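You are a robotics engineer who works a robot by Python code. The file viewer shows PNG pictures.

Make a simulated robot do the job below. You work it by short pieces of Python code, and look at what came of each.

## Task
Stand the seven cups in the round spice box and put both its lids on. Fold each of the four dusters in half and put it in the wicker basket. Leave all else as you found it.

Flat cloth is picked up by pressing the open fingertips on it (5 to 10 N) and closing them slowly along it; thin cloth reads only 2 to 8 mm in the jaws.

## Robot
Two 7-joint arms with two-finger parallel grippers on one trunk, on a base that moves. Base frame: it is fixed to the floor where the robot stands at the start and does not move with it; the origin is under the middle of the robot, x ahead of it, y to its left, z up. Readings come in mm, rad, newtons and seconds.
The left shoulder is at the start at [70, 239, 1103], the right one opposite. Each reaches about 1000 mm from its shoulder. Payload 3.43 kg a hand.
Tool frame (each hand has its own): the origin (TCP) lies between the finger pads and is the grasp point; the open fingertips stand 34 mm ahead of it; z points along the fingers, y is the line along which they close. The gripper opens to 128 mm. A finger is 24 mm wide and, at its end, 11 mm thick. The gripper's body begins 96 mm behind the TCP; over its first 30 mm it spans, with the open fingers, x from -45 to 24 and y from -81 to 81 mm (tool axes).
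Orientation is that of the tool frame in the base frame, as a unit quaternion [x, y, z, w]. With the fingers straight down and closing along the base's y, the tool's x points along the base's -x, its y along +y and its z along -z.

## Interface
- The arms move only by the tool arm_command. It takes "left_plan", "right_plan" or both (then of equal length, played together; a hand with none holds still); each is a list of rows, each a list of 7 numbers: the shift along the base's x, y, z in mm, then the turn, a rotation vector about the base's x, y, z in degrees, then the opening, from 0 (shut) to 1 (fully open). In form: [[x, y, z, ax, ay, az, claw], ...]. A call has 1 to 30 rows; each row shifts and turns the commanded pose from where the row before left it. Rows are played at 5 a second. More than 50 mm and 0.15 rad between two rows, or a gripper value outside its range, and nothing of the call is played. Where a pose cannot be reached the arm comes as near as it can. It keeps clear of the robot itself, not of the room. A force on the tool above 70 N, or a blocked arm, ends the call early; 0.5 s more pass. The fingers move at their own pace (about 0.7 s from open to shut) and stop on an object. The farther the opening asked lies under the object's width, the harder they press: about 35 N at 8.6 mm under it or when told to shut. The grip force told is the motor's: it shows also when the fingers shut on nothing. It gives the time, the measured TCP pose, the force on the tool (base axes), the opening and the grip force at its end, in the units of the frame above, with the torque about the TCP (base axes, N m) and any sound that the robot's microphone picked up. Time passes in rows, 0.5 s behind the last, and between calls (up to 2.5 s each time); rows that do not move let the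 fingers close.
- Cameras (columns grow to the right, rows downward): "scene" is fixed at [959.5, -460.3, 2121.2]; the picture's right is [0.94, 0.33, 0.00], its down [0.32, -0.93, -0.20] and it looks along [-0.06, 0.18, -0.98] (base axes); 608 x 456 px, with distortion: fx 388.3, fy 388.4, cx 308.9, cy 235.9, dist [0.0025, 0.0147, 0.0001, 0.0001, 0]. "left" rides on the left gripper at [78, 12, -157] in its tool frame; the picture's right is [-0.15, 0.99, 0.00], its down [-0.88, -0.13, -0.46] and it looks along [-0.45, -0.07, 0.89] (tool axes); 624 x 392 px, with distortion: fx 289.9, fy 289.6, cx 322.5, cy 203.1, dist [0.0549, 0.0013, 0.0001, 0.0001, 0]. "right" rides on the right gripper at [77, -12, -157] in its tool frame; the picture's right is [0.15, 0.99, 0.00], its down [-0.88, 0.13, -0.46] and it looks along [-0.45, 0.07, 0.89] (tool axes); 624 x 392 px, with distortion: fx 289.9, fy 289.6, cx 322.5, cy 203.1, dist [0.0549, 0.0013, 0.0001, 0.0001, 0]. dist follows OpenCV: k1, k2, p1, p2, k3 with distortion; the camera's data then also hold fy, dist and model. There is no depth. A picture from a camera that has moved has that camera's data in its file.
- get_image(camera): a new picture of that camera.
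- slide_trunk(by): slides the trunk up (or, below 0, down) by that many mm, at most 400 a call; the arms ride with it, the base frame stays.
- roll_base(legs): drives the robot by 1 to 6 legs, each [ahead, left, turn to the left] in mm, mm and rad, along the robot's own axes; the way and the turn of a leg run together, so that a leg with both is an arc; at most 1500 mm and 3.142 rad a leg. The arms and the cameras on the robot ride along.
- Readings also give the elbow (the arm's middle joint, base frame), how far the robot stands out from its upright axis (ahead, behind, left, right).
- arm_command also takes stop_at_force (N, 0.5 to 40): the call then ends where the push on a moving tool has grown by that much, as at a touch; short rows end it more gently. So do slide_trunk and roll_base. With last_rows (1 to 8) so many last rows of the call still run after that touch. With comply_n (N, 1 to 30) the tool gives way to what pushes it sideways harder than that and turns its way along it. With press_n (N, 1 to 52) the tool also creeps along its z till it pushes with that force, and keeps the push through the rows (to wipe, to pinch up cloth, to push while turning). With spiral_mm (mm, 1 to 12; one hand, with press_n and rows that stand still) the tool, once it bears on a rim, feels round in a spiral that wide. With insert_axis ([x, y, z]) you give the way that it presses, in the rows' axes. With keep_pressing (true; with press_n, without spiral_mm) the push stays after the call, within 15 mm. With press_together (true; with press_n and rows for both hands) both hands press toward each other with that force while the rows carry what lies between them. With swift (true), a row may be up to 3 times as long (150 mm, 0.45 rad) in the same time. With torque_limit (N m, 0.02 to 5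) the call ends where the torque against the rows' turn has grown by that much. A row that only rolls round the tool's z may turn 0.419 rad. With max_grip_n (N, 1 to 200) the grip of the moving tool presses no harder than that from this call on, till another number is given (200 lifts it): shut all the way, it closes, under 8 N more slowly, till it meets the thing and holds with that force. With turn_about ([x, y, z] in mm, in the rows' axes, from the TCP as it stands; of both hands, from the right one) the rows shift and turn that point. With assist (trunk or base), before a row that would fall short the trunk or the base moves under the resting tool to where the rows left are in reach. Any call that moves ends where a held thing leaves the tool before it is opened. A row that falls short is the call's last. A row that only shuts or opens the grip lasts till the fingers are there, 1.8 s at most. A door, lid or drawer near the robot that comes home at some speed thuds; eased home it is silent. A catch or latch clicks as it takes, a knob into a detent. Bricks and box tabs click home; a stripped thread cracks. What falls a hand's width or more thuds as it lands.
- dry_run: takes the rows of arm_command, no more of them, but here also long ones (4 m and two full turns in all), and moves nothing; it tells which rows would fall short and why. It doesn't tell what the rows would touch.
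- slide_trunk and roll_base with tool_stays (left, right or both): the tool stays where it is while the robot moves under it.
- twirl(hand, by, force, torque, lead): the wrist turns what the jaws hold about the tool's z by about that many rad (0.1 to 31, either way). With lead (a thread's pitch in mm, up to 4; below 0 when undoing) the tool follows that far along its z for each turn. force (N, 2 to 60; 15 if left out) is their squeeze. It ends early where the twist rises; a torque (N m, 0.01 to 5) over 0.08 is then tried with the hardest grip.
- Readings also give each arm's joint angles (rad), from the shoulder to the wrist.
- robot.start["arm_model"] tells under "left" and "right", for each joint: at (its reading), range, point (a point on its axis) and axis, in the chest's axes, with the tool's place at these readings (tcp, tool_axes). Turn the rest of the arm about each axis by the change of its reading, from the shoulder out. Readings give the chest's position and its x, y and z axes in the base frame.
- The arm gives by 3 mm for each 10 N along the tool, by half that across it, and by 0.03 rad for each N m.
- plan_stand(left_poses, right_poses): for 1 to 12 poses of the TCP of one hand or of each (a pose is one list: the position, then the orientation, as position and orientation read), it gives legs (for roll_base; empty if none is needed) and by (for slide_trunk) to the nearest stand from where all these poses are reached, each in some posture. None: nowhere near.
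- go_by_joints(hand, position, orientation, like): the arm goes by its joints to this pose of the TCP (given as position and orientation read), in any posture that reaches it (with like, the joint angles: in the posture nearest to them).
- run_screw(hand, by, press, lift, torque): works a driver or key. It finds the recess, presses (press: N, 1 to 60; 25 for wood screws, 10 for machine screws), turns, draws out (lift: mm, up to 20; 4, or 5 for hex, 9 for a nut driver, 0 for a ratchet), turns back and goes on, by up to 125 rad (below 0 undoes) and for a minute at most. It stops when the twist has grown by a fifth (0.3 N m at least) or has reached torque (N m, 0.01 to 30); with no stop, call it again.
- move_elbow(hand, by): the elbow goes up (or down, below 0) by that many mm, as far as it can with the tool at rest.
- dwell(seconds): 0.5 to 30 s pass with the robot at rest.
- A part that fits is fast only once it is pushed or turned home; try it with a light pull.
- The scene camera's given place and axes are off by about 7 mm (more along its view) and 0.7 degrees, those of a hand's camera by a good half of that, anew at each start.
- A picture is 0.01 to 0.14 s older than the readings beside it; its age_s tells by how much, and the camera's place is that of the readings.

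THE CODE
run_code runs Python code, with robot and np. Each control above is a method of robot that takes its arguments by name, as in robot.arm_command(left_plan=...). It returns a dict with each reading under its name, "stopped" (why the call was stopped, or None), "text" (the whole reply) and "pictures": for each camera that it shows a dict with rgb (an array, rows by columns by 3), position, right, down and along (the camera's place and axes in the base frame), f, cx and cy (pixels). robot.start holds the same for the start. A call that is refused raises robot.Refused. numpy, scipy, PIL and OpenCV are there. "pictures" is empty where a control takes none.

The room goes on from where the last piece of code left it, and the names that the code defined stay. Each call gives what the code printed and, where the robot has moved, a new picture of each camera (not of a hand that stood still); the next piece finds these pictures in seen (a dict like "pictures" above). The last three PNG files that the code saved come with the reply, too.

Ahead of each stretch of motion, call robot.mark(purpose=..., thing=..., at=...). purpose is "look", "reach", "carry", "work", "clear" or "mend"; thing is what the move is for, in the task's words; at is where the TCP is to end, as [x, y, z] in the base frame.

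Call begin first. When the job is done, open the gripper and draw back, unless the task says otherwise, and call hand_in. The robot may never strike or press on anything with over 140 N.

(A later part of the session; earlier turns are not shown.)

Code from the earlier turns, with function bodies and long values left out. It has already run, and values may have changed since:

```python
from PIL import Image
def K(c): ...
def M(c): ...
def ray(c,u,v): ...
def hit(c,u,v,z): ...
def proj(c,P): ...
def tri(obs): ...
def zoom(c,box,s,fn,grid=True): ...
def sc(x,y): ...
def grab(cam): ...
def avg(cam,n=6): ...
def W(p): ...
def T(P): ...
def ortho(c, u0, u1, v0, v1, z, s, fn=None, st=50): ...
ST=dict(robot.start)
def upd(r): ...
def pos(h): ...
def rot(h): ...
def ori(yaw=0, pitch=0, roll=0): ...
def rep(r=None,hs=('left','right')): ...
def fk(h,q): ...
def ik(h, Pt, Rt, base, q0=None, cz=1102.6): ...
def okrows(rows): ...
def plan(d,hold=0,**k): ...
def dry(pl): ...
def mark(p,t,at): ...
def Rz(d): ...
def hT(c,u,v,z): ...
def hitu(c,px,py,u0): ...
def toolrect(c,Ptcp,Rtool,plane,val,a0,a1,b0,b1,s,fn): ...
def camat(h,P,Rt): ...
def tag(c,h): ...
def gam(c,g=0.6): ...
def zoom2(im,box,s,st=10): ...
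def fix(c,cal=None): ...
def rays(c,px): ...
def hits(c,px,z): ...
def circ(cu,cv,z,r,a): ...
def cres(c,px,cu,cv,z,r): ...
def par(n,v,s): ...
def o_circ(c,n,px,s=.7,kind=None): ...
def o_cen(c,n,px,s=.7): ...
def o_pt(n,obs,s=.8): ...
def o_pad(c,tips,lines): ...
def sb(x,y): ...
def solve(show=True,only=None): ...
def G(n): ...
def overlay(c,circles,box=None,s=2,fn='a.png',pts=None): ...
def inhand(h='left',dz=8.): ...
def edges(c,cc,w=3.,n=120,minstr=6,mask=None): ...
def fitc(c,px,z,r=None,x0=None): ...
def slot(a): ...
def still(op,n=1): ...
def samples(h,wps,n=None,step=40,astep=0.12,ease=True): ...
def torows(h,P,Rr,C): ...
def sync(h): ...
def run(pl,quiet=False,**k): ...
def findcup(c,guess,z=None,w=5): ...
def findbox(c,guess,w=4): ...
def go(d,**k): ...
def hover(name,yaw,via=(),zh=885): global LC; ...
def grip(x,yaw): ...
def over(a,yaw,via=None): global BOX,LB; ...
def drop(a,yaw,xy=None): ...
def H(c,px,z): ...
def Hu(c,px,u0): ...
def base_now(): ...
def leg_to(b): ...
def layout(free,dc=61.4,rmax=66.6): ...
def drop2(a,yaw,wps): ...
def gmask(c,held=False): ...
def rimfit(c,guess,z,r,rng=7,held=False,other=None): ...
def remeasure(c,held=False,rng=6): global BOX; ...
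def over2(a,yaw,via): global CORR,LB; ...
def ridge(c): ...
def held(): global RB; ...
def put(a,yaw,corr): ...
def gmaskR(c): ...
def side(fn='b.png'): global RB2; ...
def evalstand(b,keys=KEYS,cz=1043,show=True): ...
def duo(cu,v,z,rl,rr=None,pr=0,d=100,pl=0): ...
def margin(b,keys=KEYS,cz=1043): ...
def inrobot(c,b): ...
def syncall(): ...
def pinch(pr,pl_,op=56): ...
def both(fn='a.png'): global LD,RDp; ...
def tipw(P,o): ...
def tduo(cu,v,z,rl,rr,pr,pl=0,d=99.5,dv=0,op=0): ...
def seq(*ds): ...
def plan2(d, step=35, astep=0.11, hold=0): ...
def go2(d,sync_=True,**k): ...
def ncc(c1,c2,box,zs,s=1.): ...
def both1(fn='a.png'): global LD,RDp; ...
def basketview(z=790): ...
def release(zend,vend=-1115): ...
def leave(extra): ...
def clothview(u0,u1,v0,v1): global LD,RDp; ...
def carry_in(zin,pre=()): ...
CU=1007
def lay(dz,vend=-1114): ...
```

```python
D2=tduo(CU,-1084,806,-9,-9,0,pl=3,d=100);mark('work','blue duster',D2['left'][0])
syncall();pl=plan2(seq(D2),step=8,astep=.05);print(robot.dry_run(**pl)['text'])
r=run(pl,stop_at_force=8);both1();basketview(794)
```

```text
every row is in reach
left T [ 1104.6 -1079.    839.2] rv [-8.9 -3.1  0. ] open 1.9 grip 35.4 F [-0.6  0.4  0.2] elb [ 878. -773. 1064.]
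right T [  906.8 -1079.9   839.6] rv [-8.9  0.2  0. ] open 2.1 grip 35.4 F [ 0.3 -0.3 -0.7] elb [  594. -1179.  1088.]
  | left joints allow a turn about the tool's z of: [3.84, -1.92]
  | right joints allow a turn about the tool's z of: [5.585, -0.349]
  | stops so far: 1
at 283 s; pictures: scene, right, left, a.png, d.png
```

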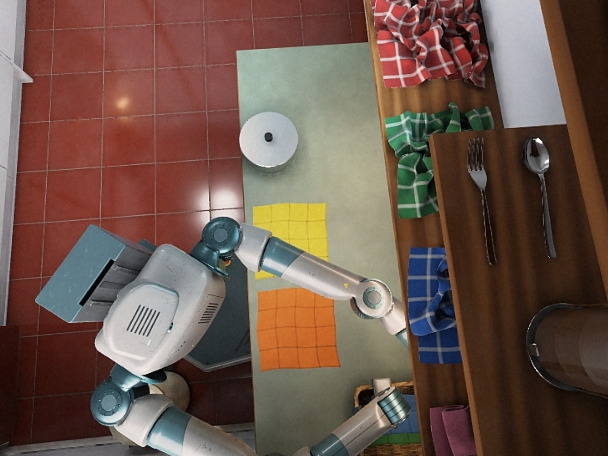

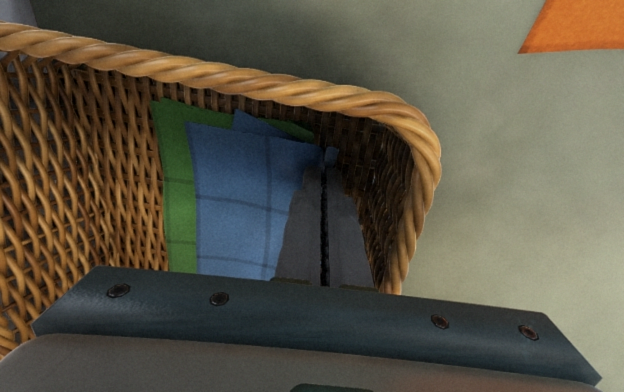

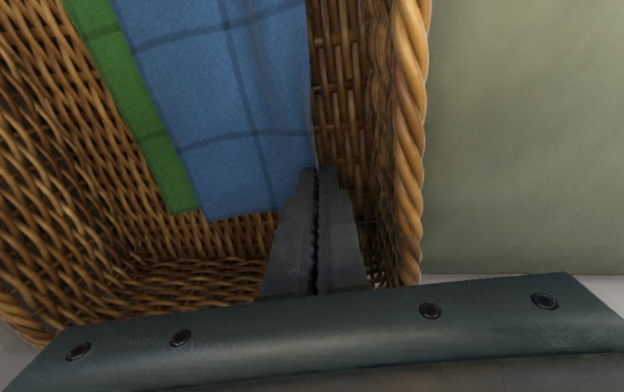

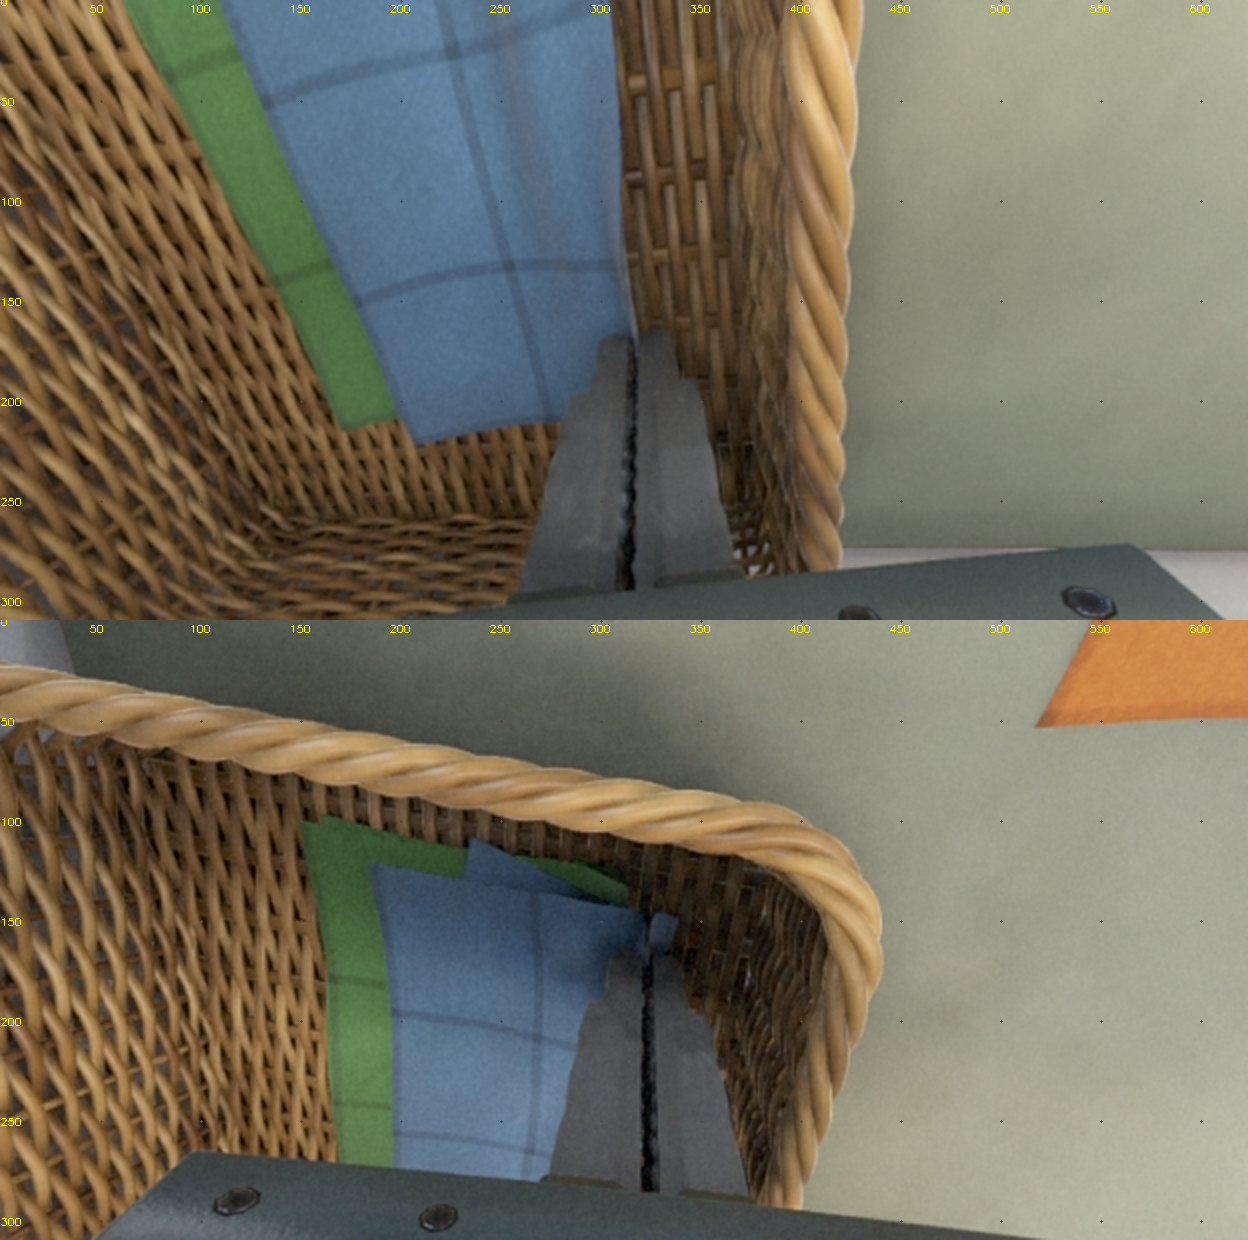

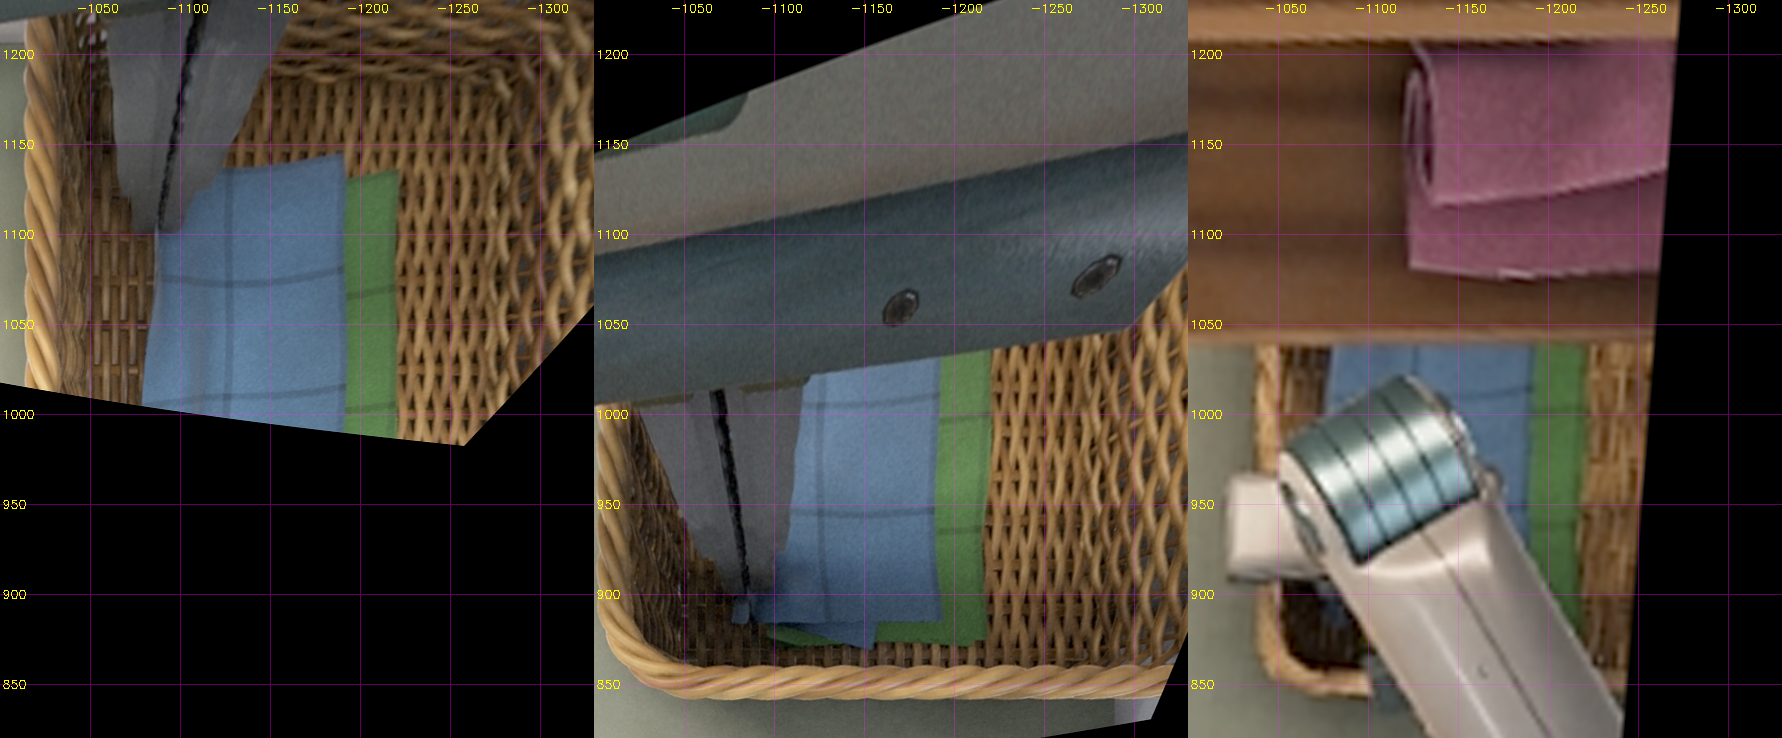

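```python
Rz_=tag(avg('right',10),'right');Lz_=tag(avg('left',10),'left')
def boost(c,g=.55,k=1.5): return np.clip(255*(c['rgb']/255.*k)**g,0,255).astype(np.uint8)
Image.fromarray(zoom2(boost(Rz_),(170,85,370,205),7,20)).save('a.png');Image.fromarray(zoom2(boost(Lz_),(100,0,340,235),4,20)).save('b.png')
```

```text
at 283 s; pictures: a.png, b.png
```

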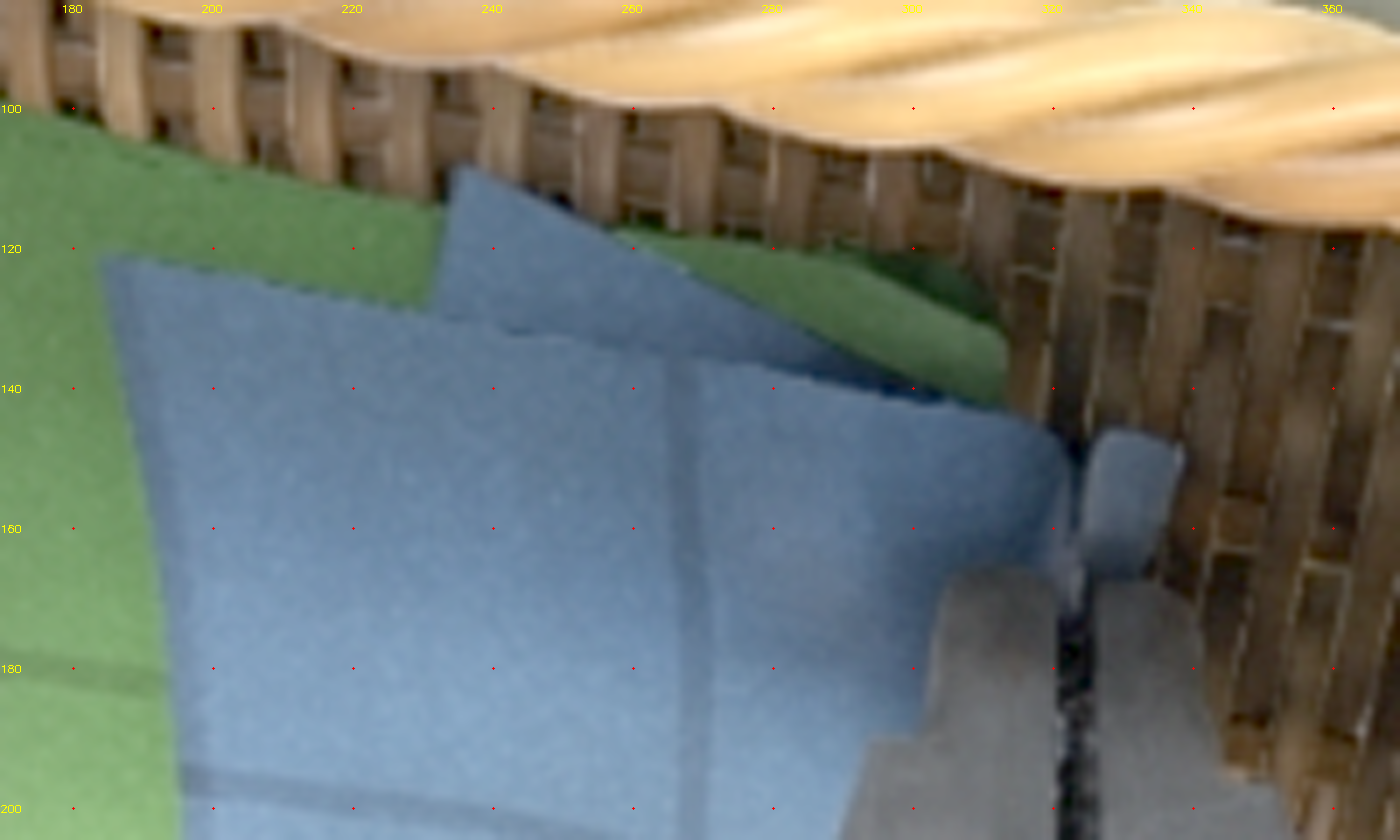

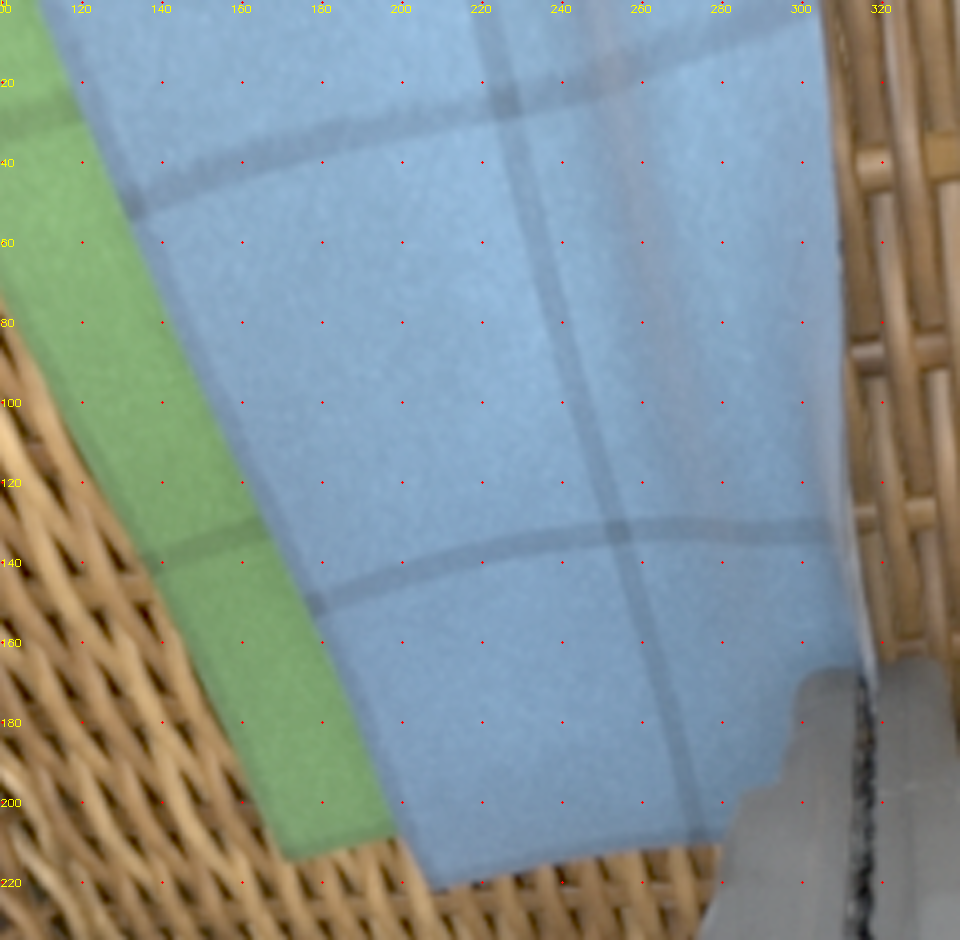

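```python
mark('mend','blue duster',tduo(CU,-1248,916,-46,-44,0,pl=7)['left'][0])
go2(seq(tduo(CU,-1102,850,-20,-20,0,pl=3,d=100),tduo(CU,-1150,896,-34,-33,0,pl=5,d=100),tduo(CU,-1205,921,-43,-42,0,pl=6,d=100),tduo(CU,-1248,917,-46,-44,0,pl=7,d=100)),step=18)
both1();print(ST['left_joint angles'],ST['right_joint angles'])
```

```text
left T [ 1102.2 -1223.3   940.1] rv [-46.1  -6.8   3. ] open 1.9 grip 35.2 F [0.4 2.6 0.9] elb [ 878. -774. 1062.]
right T [  906.9 -1223.8   940.9] rv [-44.   -0.4   0.3] open 2.1 grip 34.8 F [-0.2  2.  -1.1] elb [  585. -1171.  1162.]
  | left joints allow a turn about the tool's z of: [4.014, -1.92]
  | right joints allow a turn about the tool's z of: [5.76, -0.175]
  | stops so far: 1
[1.56, 0.215, -1.309, 0.686, 1.649, -0.958, 1.051] [1.845, -0.037, -1.92, 1.101, -1.855, 1.724, -2.697]
at 286 s; pictures: scene, right, left, a.png
```

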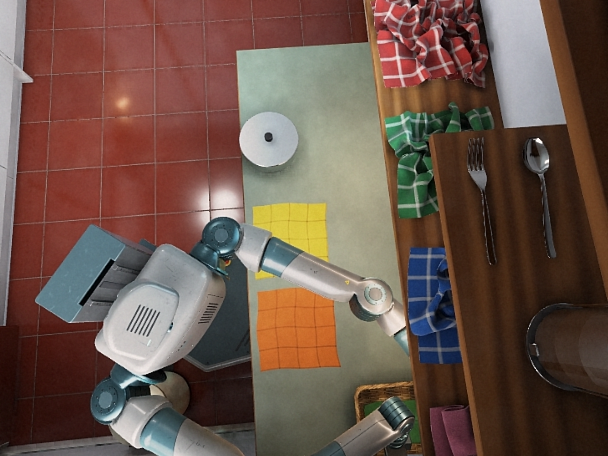

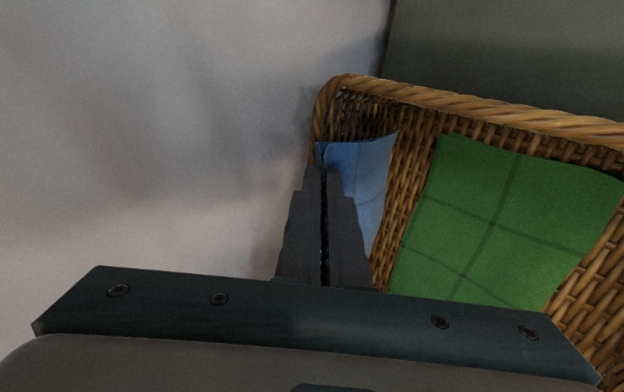

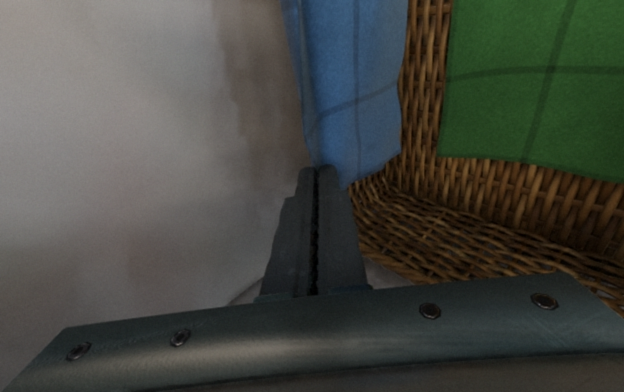

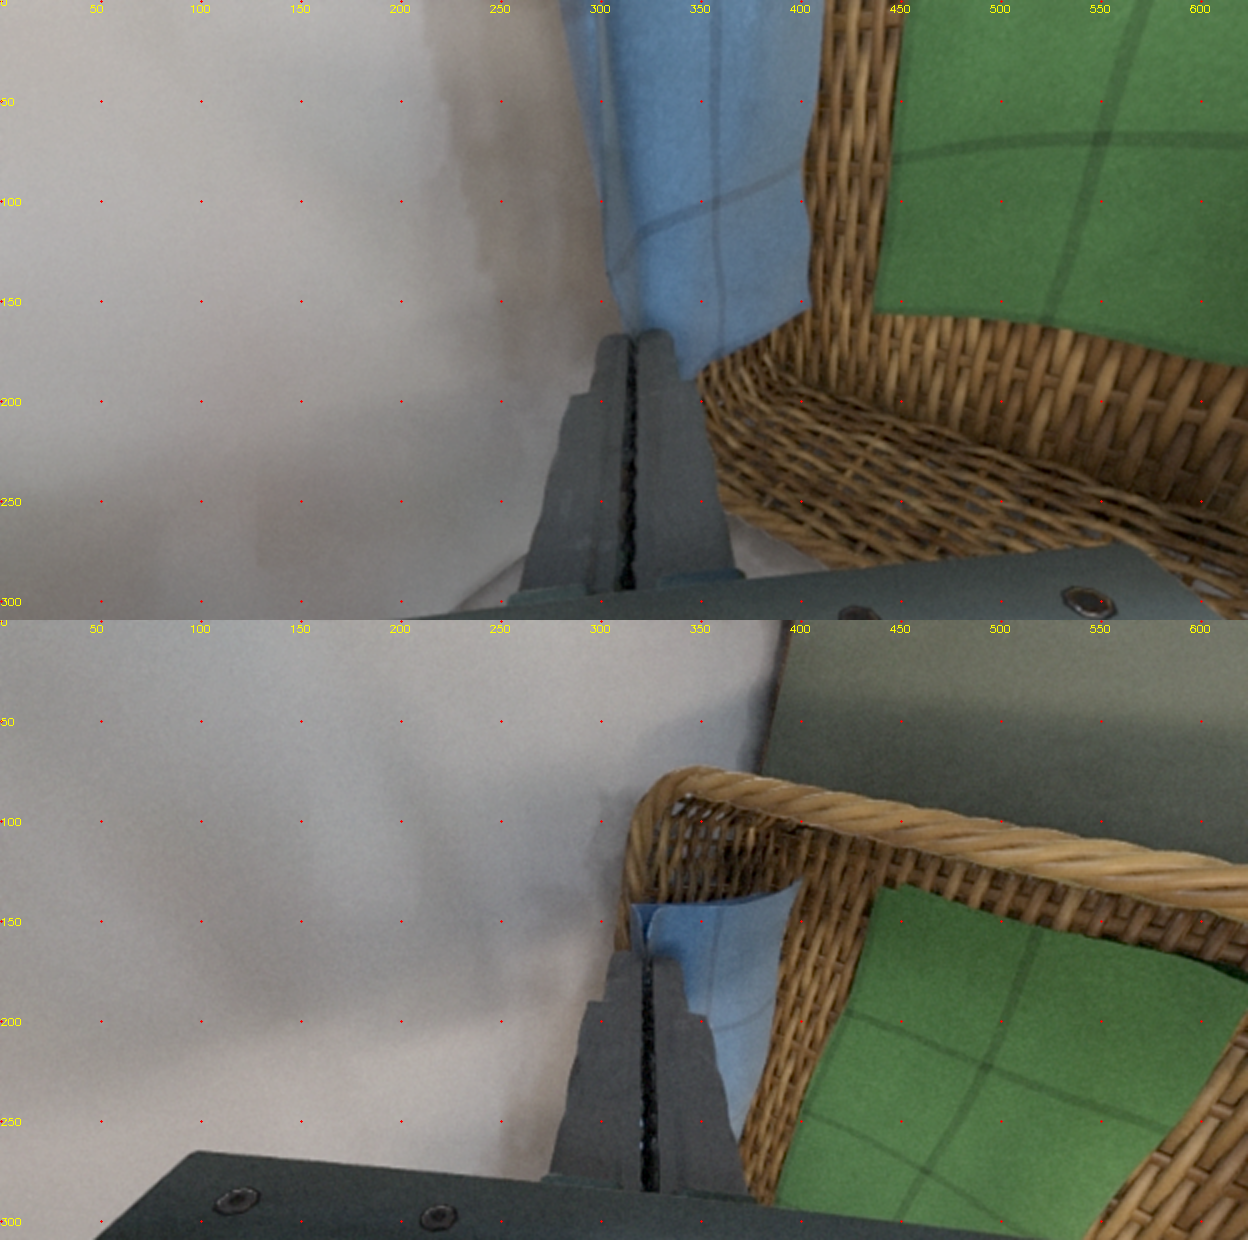

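```python
mark('mend','blue duster',tduo(CU,-1090,806,-12,-12,0,pl=3)['left'][0])
go2(seq(tduo(CU,-1212,899,-42,-41,0,pl=6,d=100),tduo(CU,-1122,862,-30,-30,0,pl=4,d=100)),step=14)
Rz_=tag(avg('right',4),'right');Lz_=tag(avg('left',4),'left')
Image.fromarray(np.hstack([zoom2(boost(Rz_,.7,1.3),(200,60,400,300),4,20),zoom2(boost(Lz_,.7,1.3),(180,0,380,240),4,20)])).save('a.png')
```

```text
left T [ 1104.6 -1105.4   891.5] rv [-29.9  -3.9   1. ] open 1.9 grip 35.0 F [-0.1  1.9  0.5] elb [ 908. -699. 1062.]
right T [  907.4 -1105.4   891.2] rv [-30.2   0.3  -0.1] open 2.1 grip 34.9 F [-0.3  0.3 -0.7] elb [  606. -1143.  1135.]
  | left joints allow a turn about the tool's z of: [4.014, -1.92]
  | right joints allow a turn about the tool's z of: [5.585, -0.349]
  | stops so far: 1
at 290 s; pictures: scene, right, left, a.png
```

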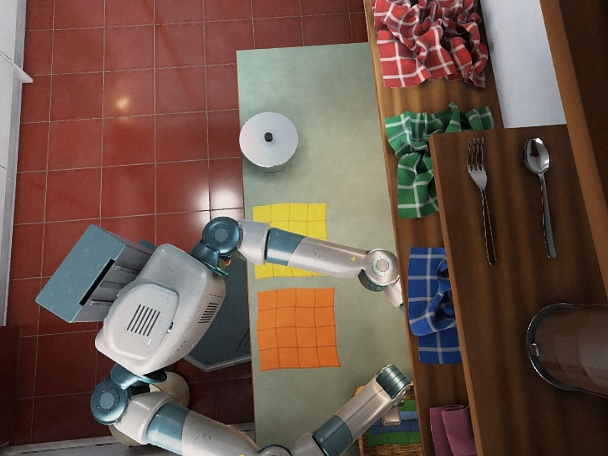

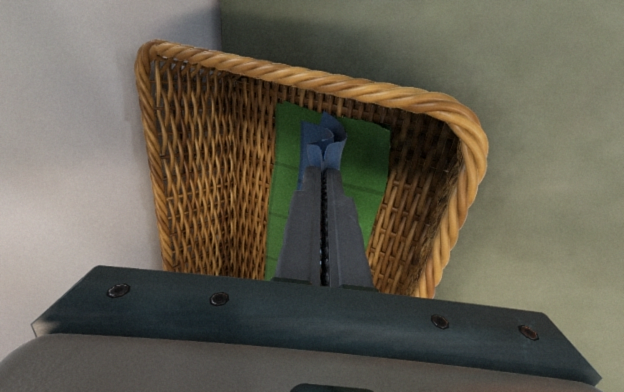

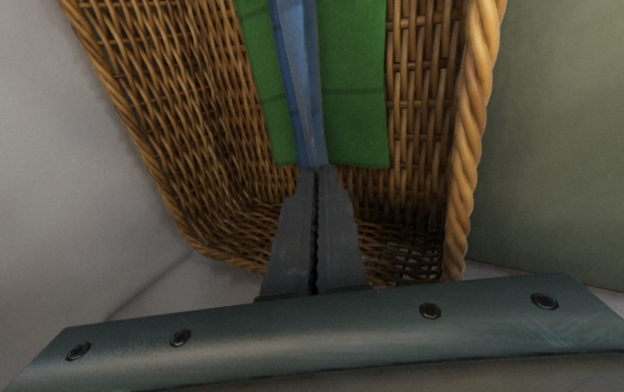

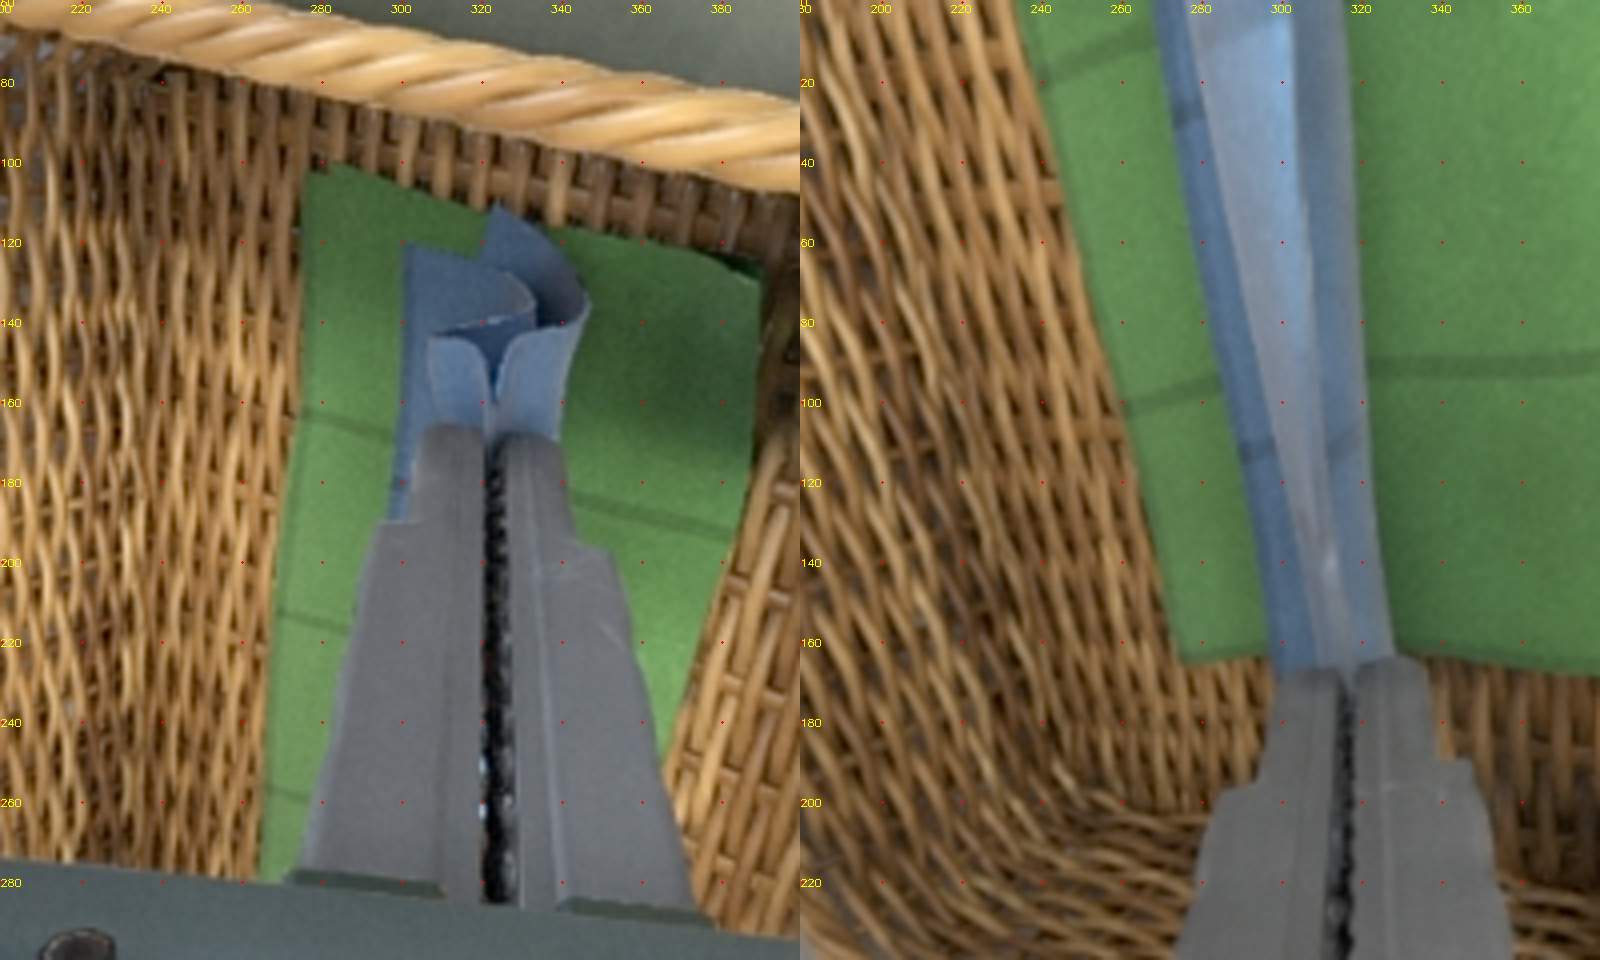

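```python
syncall();pl=plan2(seq(tduo(CU,-1105,836,-25,-25,0,pl=3,d=100),tduo(CU,-1092,814,-17,-17,0,pl=3,d=100)),step=12)
r=run(pl,stop_at_force=8);both1();basketview(794)
Rz_=tag(avg('right',4),'right');Image.fromarray(zoom2(boost(Rz_),(170,85,370,205),6,20)).save('a.png')
```

```text
left T [ 1105.4 -1081.8   847.3] rv [-16.8  -2.8   0.2] open 1.9 grip 35.0 F [-0.8  1.   0.4] elb [ 897. -733. 1060.]
right T [  906.8 -1081.6   846.8] rv [-16.9  -0.1  -0.1] open 2.1 grip 34.8 F [ 0.8  0.1 -0.4] elb [  601. -1164.  1102.]
  | left joints allow a turn about the tool's z of: [4.014, -1.92]
  | right joints allow a turn about the tool's z of: [5.76, -0.349]
  | stops so far: 1
at 293 s; pictures: scene, right, left, d.png, a.png
```

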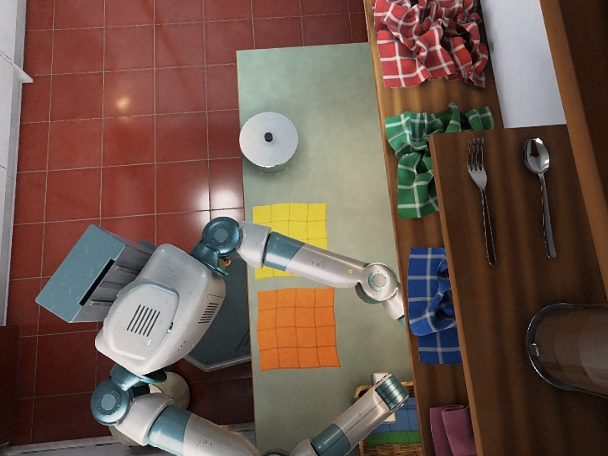

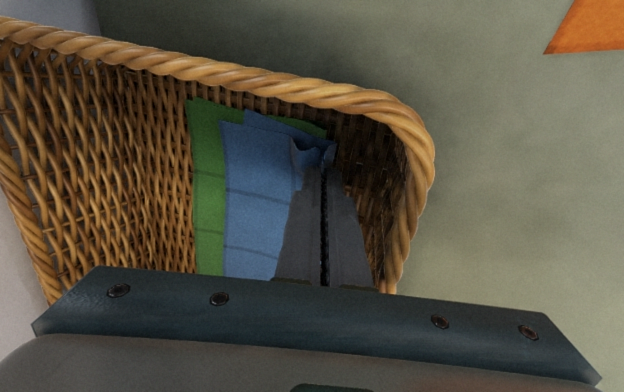

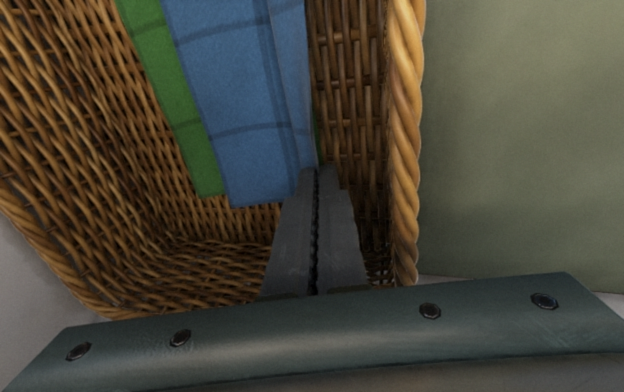

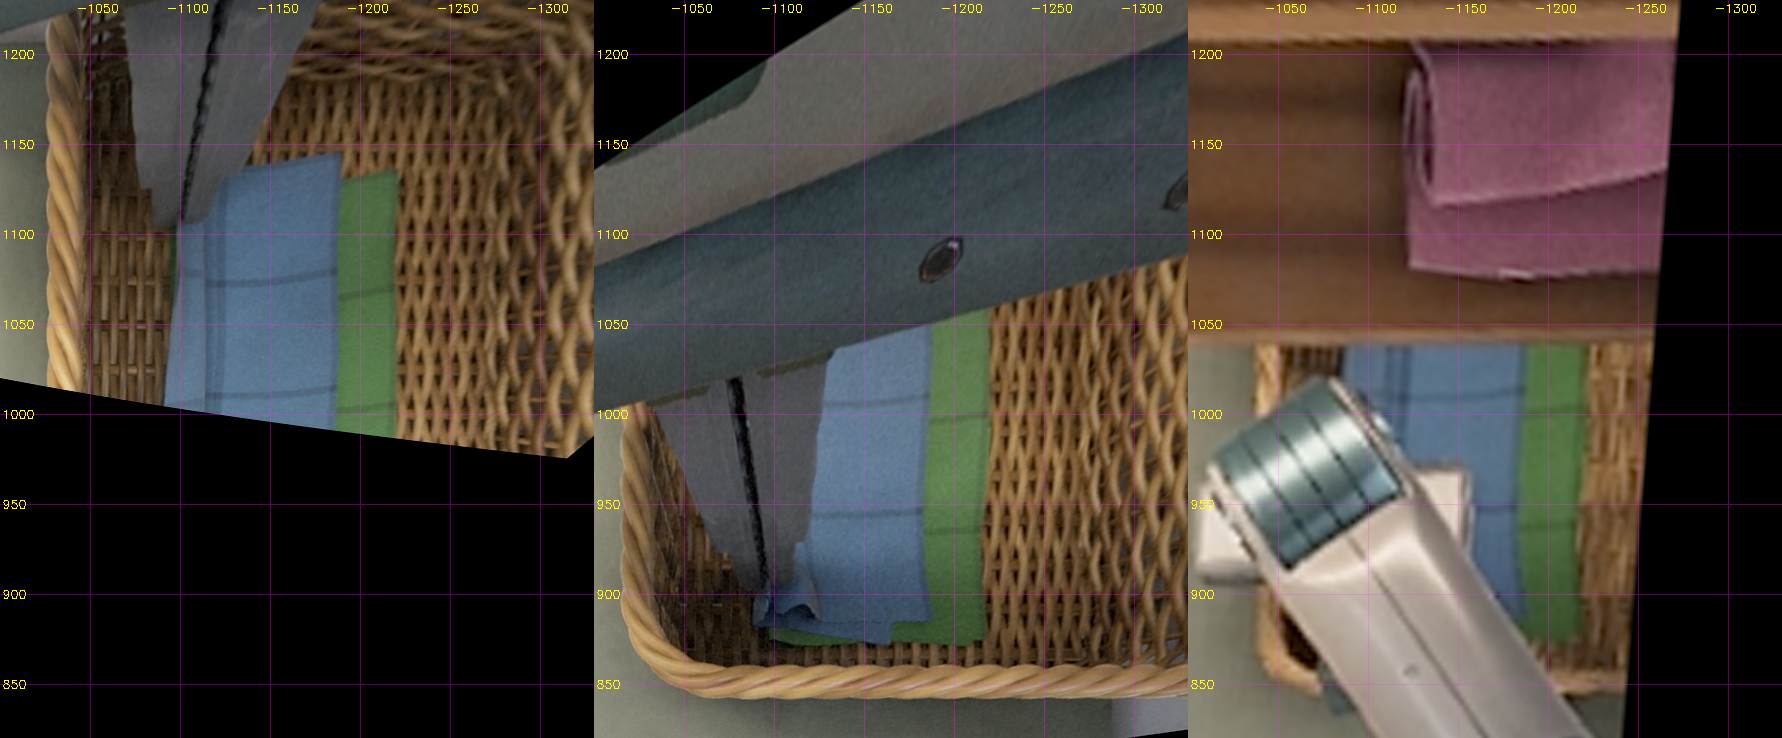

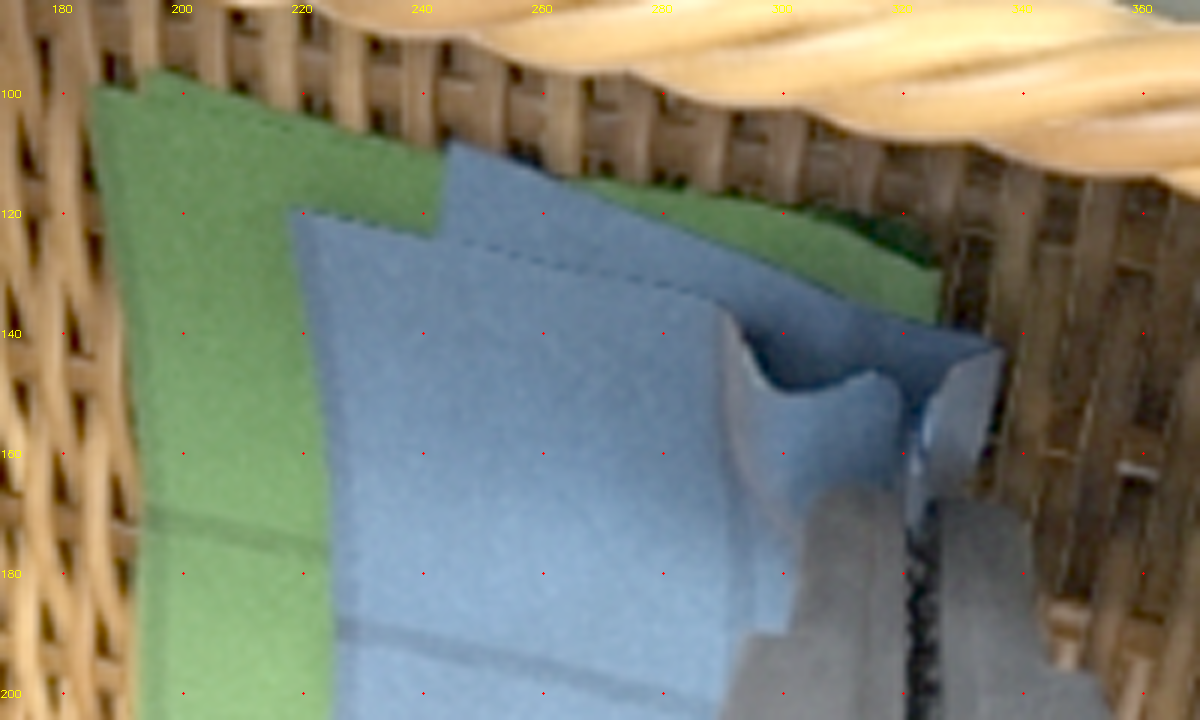

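```python
OUT=tduo(CU-4,-1076,903,-34,-30,6,pl=3,d=100,op=28);mark('clear','blue duster',OUT['left'][0])
go2(seq(tduo(CU,-1084,810,-10,-10,0,pl=3,d=100,op=0)),step=5,astep=.05,quiet=True)
rows=[[0,0,0,0,0,0,12/128],[0,0,0,0,0,0,24/128]];run({'left_plan':rows,'right_plan':rows},quiet=True)
go2(seq(tduo(CU,-1086,852,-17,-17,1,pl=3,d=100,op=24),OUT),step=20)
both1();basketview(794)
```

```text
left T [ 1101.2 -1056.4   931.1] rv [-34.   -2.7   0.9] open 27.0 grip 0.1 F [ 0.2  1.8 -0.1] elb [ 921. -633. 1068.]
right T [  899.3 -1059.5   932.9] rv [-29.8  -5.8   1.5] open 27.0 grip 0.0 F [-0.7  0.5 -0.7] elb [  599. -1142.  1166.]
  | left joints allow a turn about the tool's z of: [4.014, -1.92]
  | right joints allow a turn about the tool's z of: [5.585, -0.524]
  | stops so far: 1
at 298 s; pictures: scene, right, left, a.png, d.png
```

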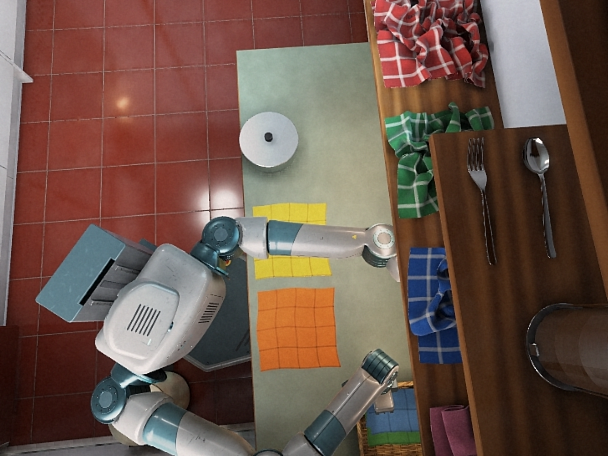

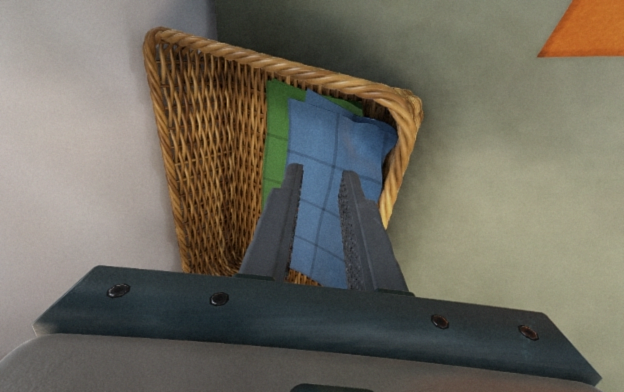

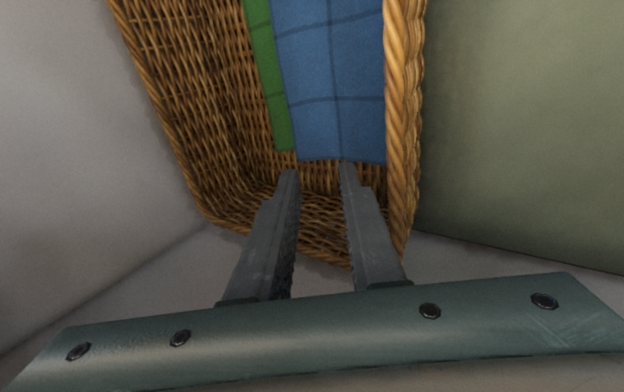

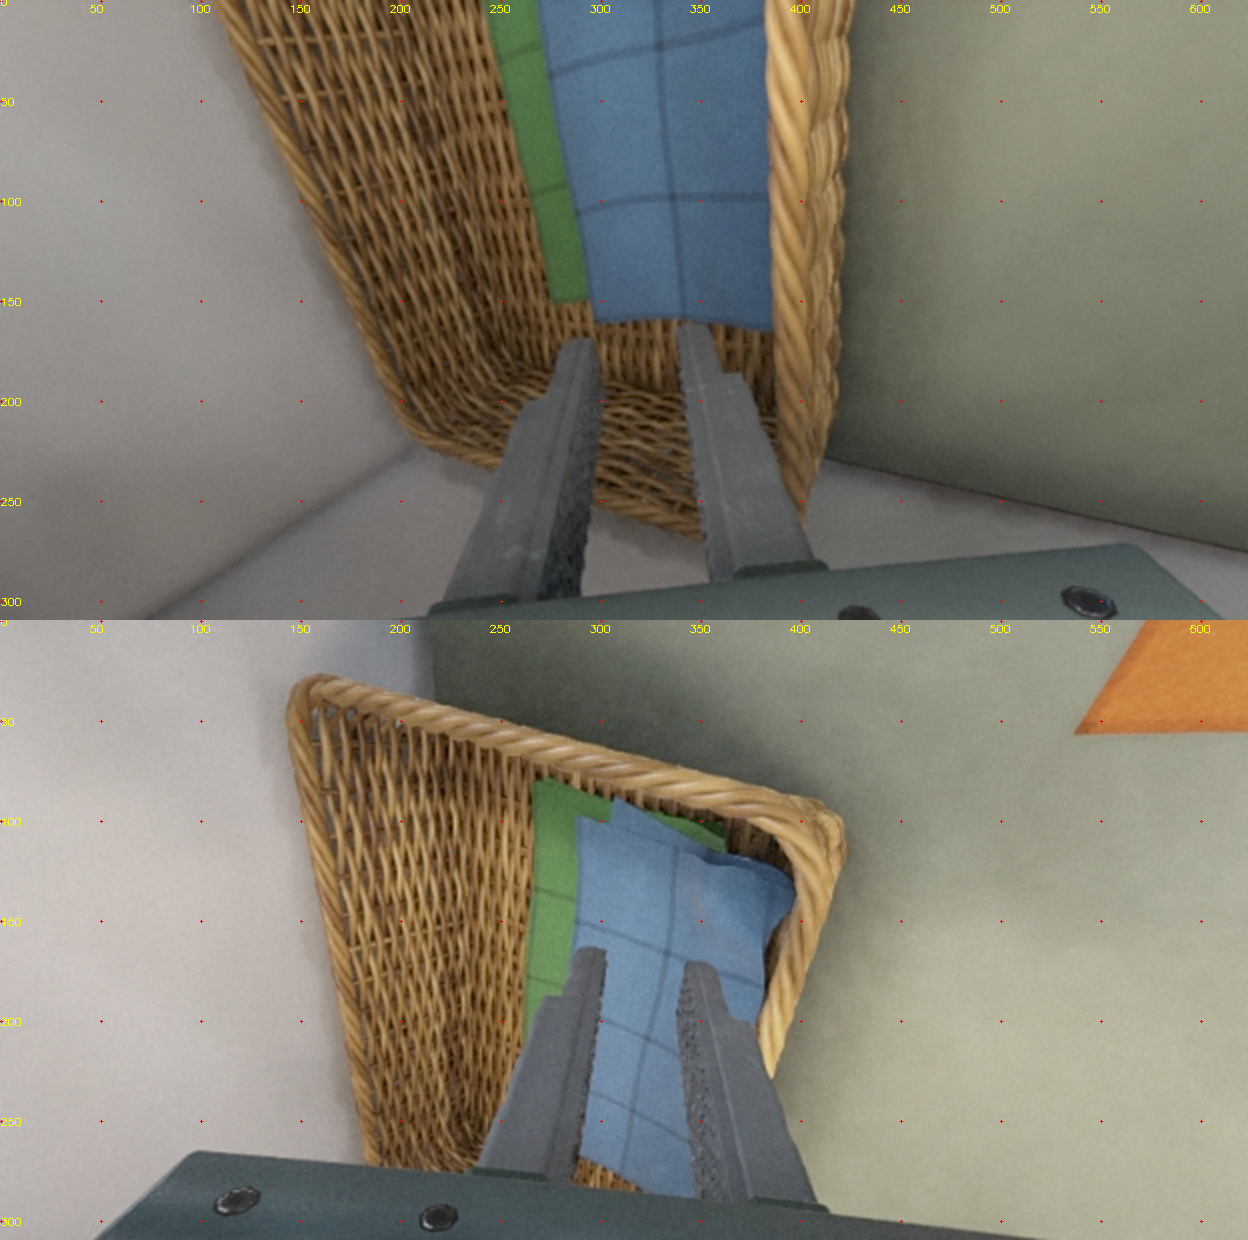

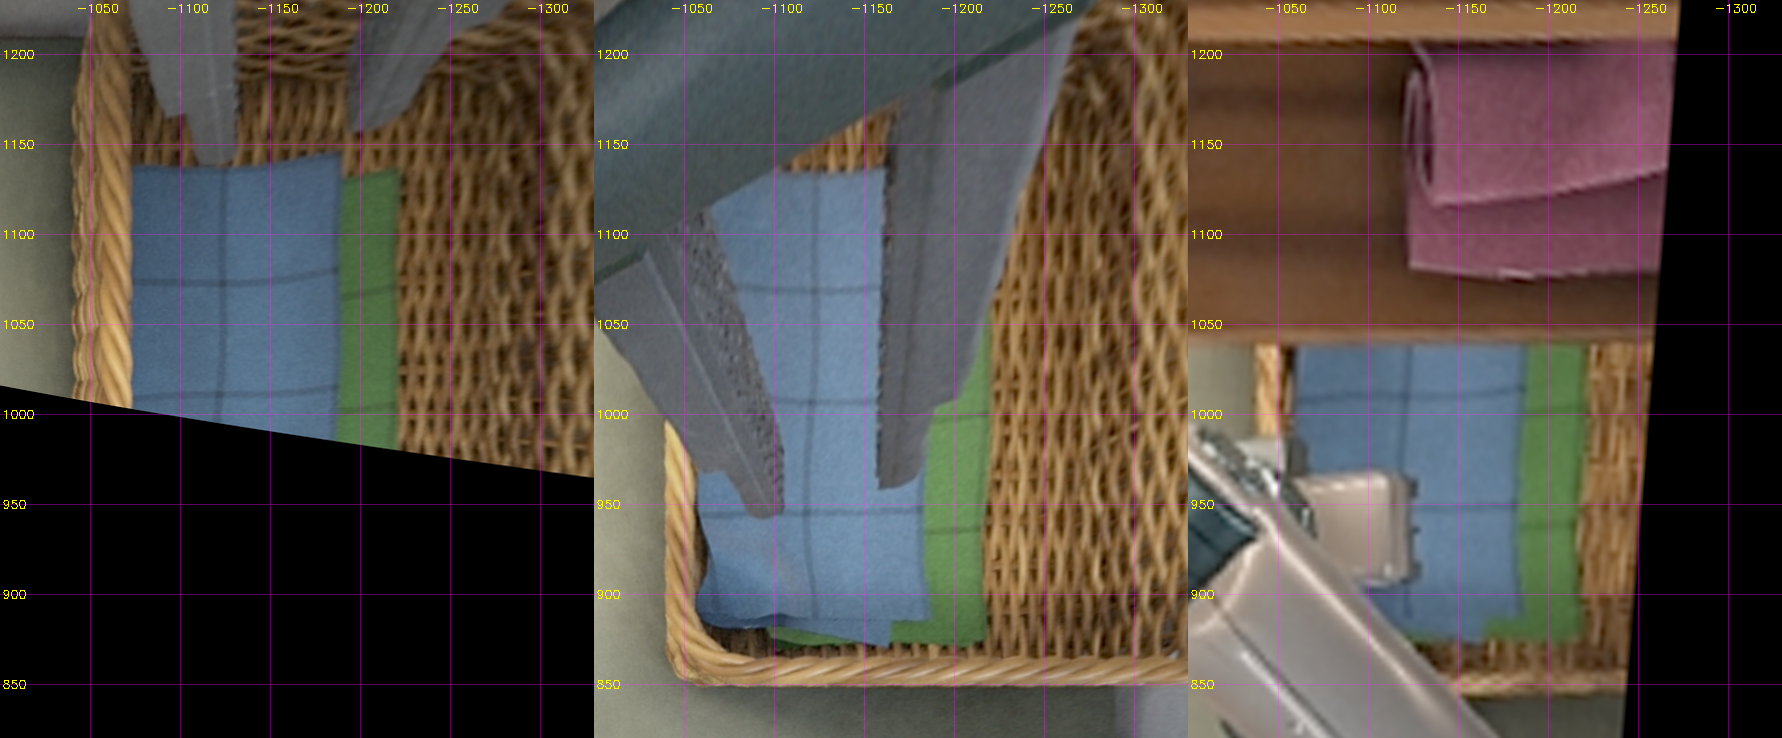

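```python
import inspect
print(base_now(), T(pos('left')), T(pos('right')))
from PIL import Image
c=robot.get_image(camera='scene')['pictures']['scene']
Image.fromarray(c['rgb']).resize((1216,912),Image.LANCZOS).save('/tmp/sc.png')
```

```text
[ 3.03875935e+02 -7.35797510e+02 -6.13643033e-01] [ 1101.15093158 -1056.3991319    931.1       ] [  899.27166621 -1059.51717794   932.9       ]
at 298 s; pictures: sc.png
```

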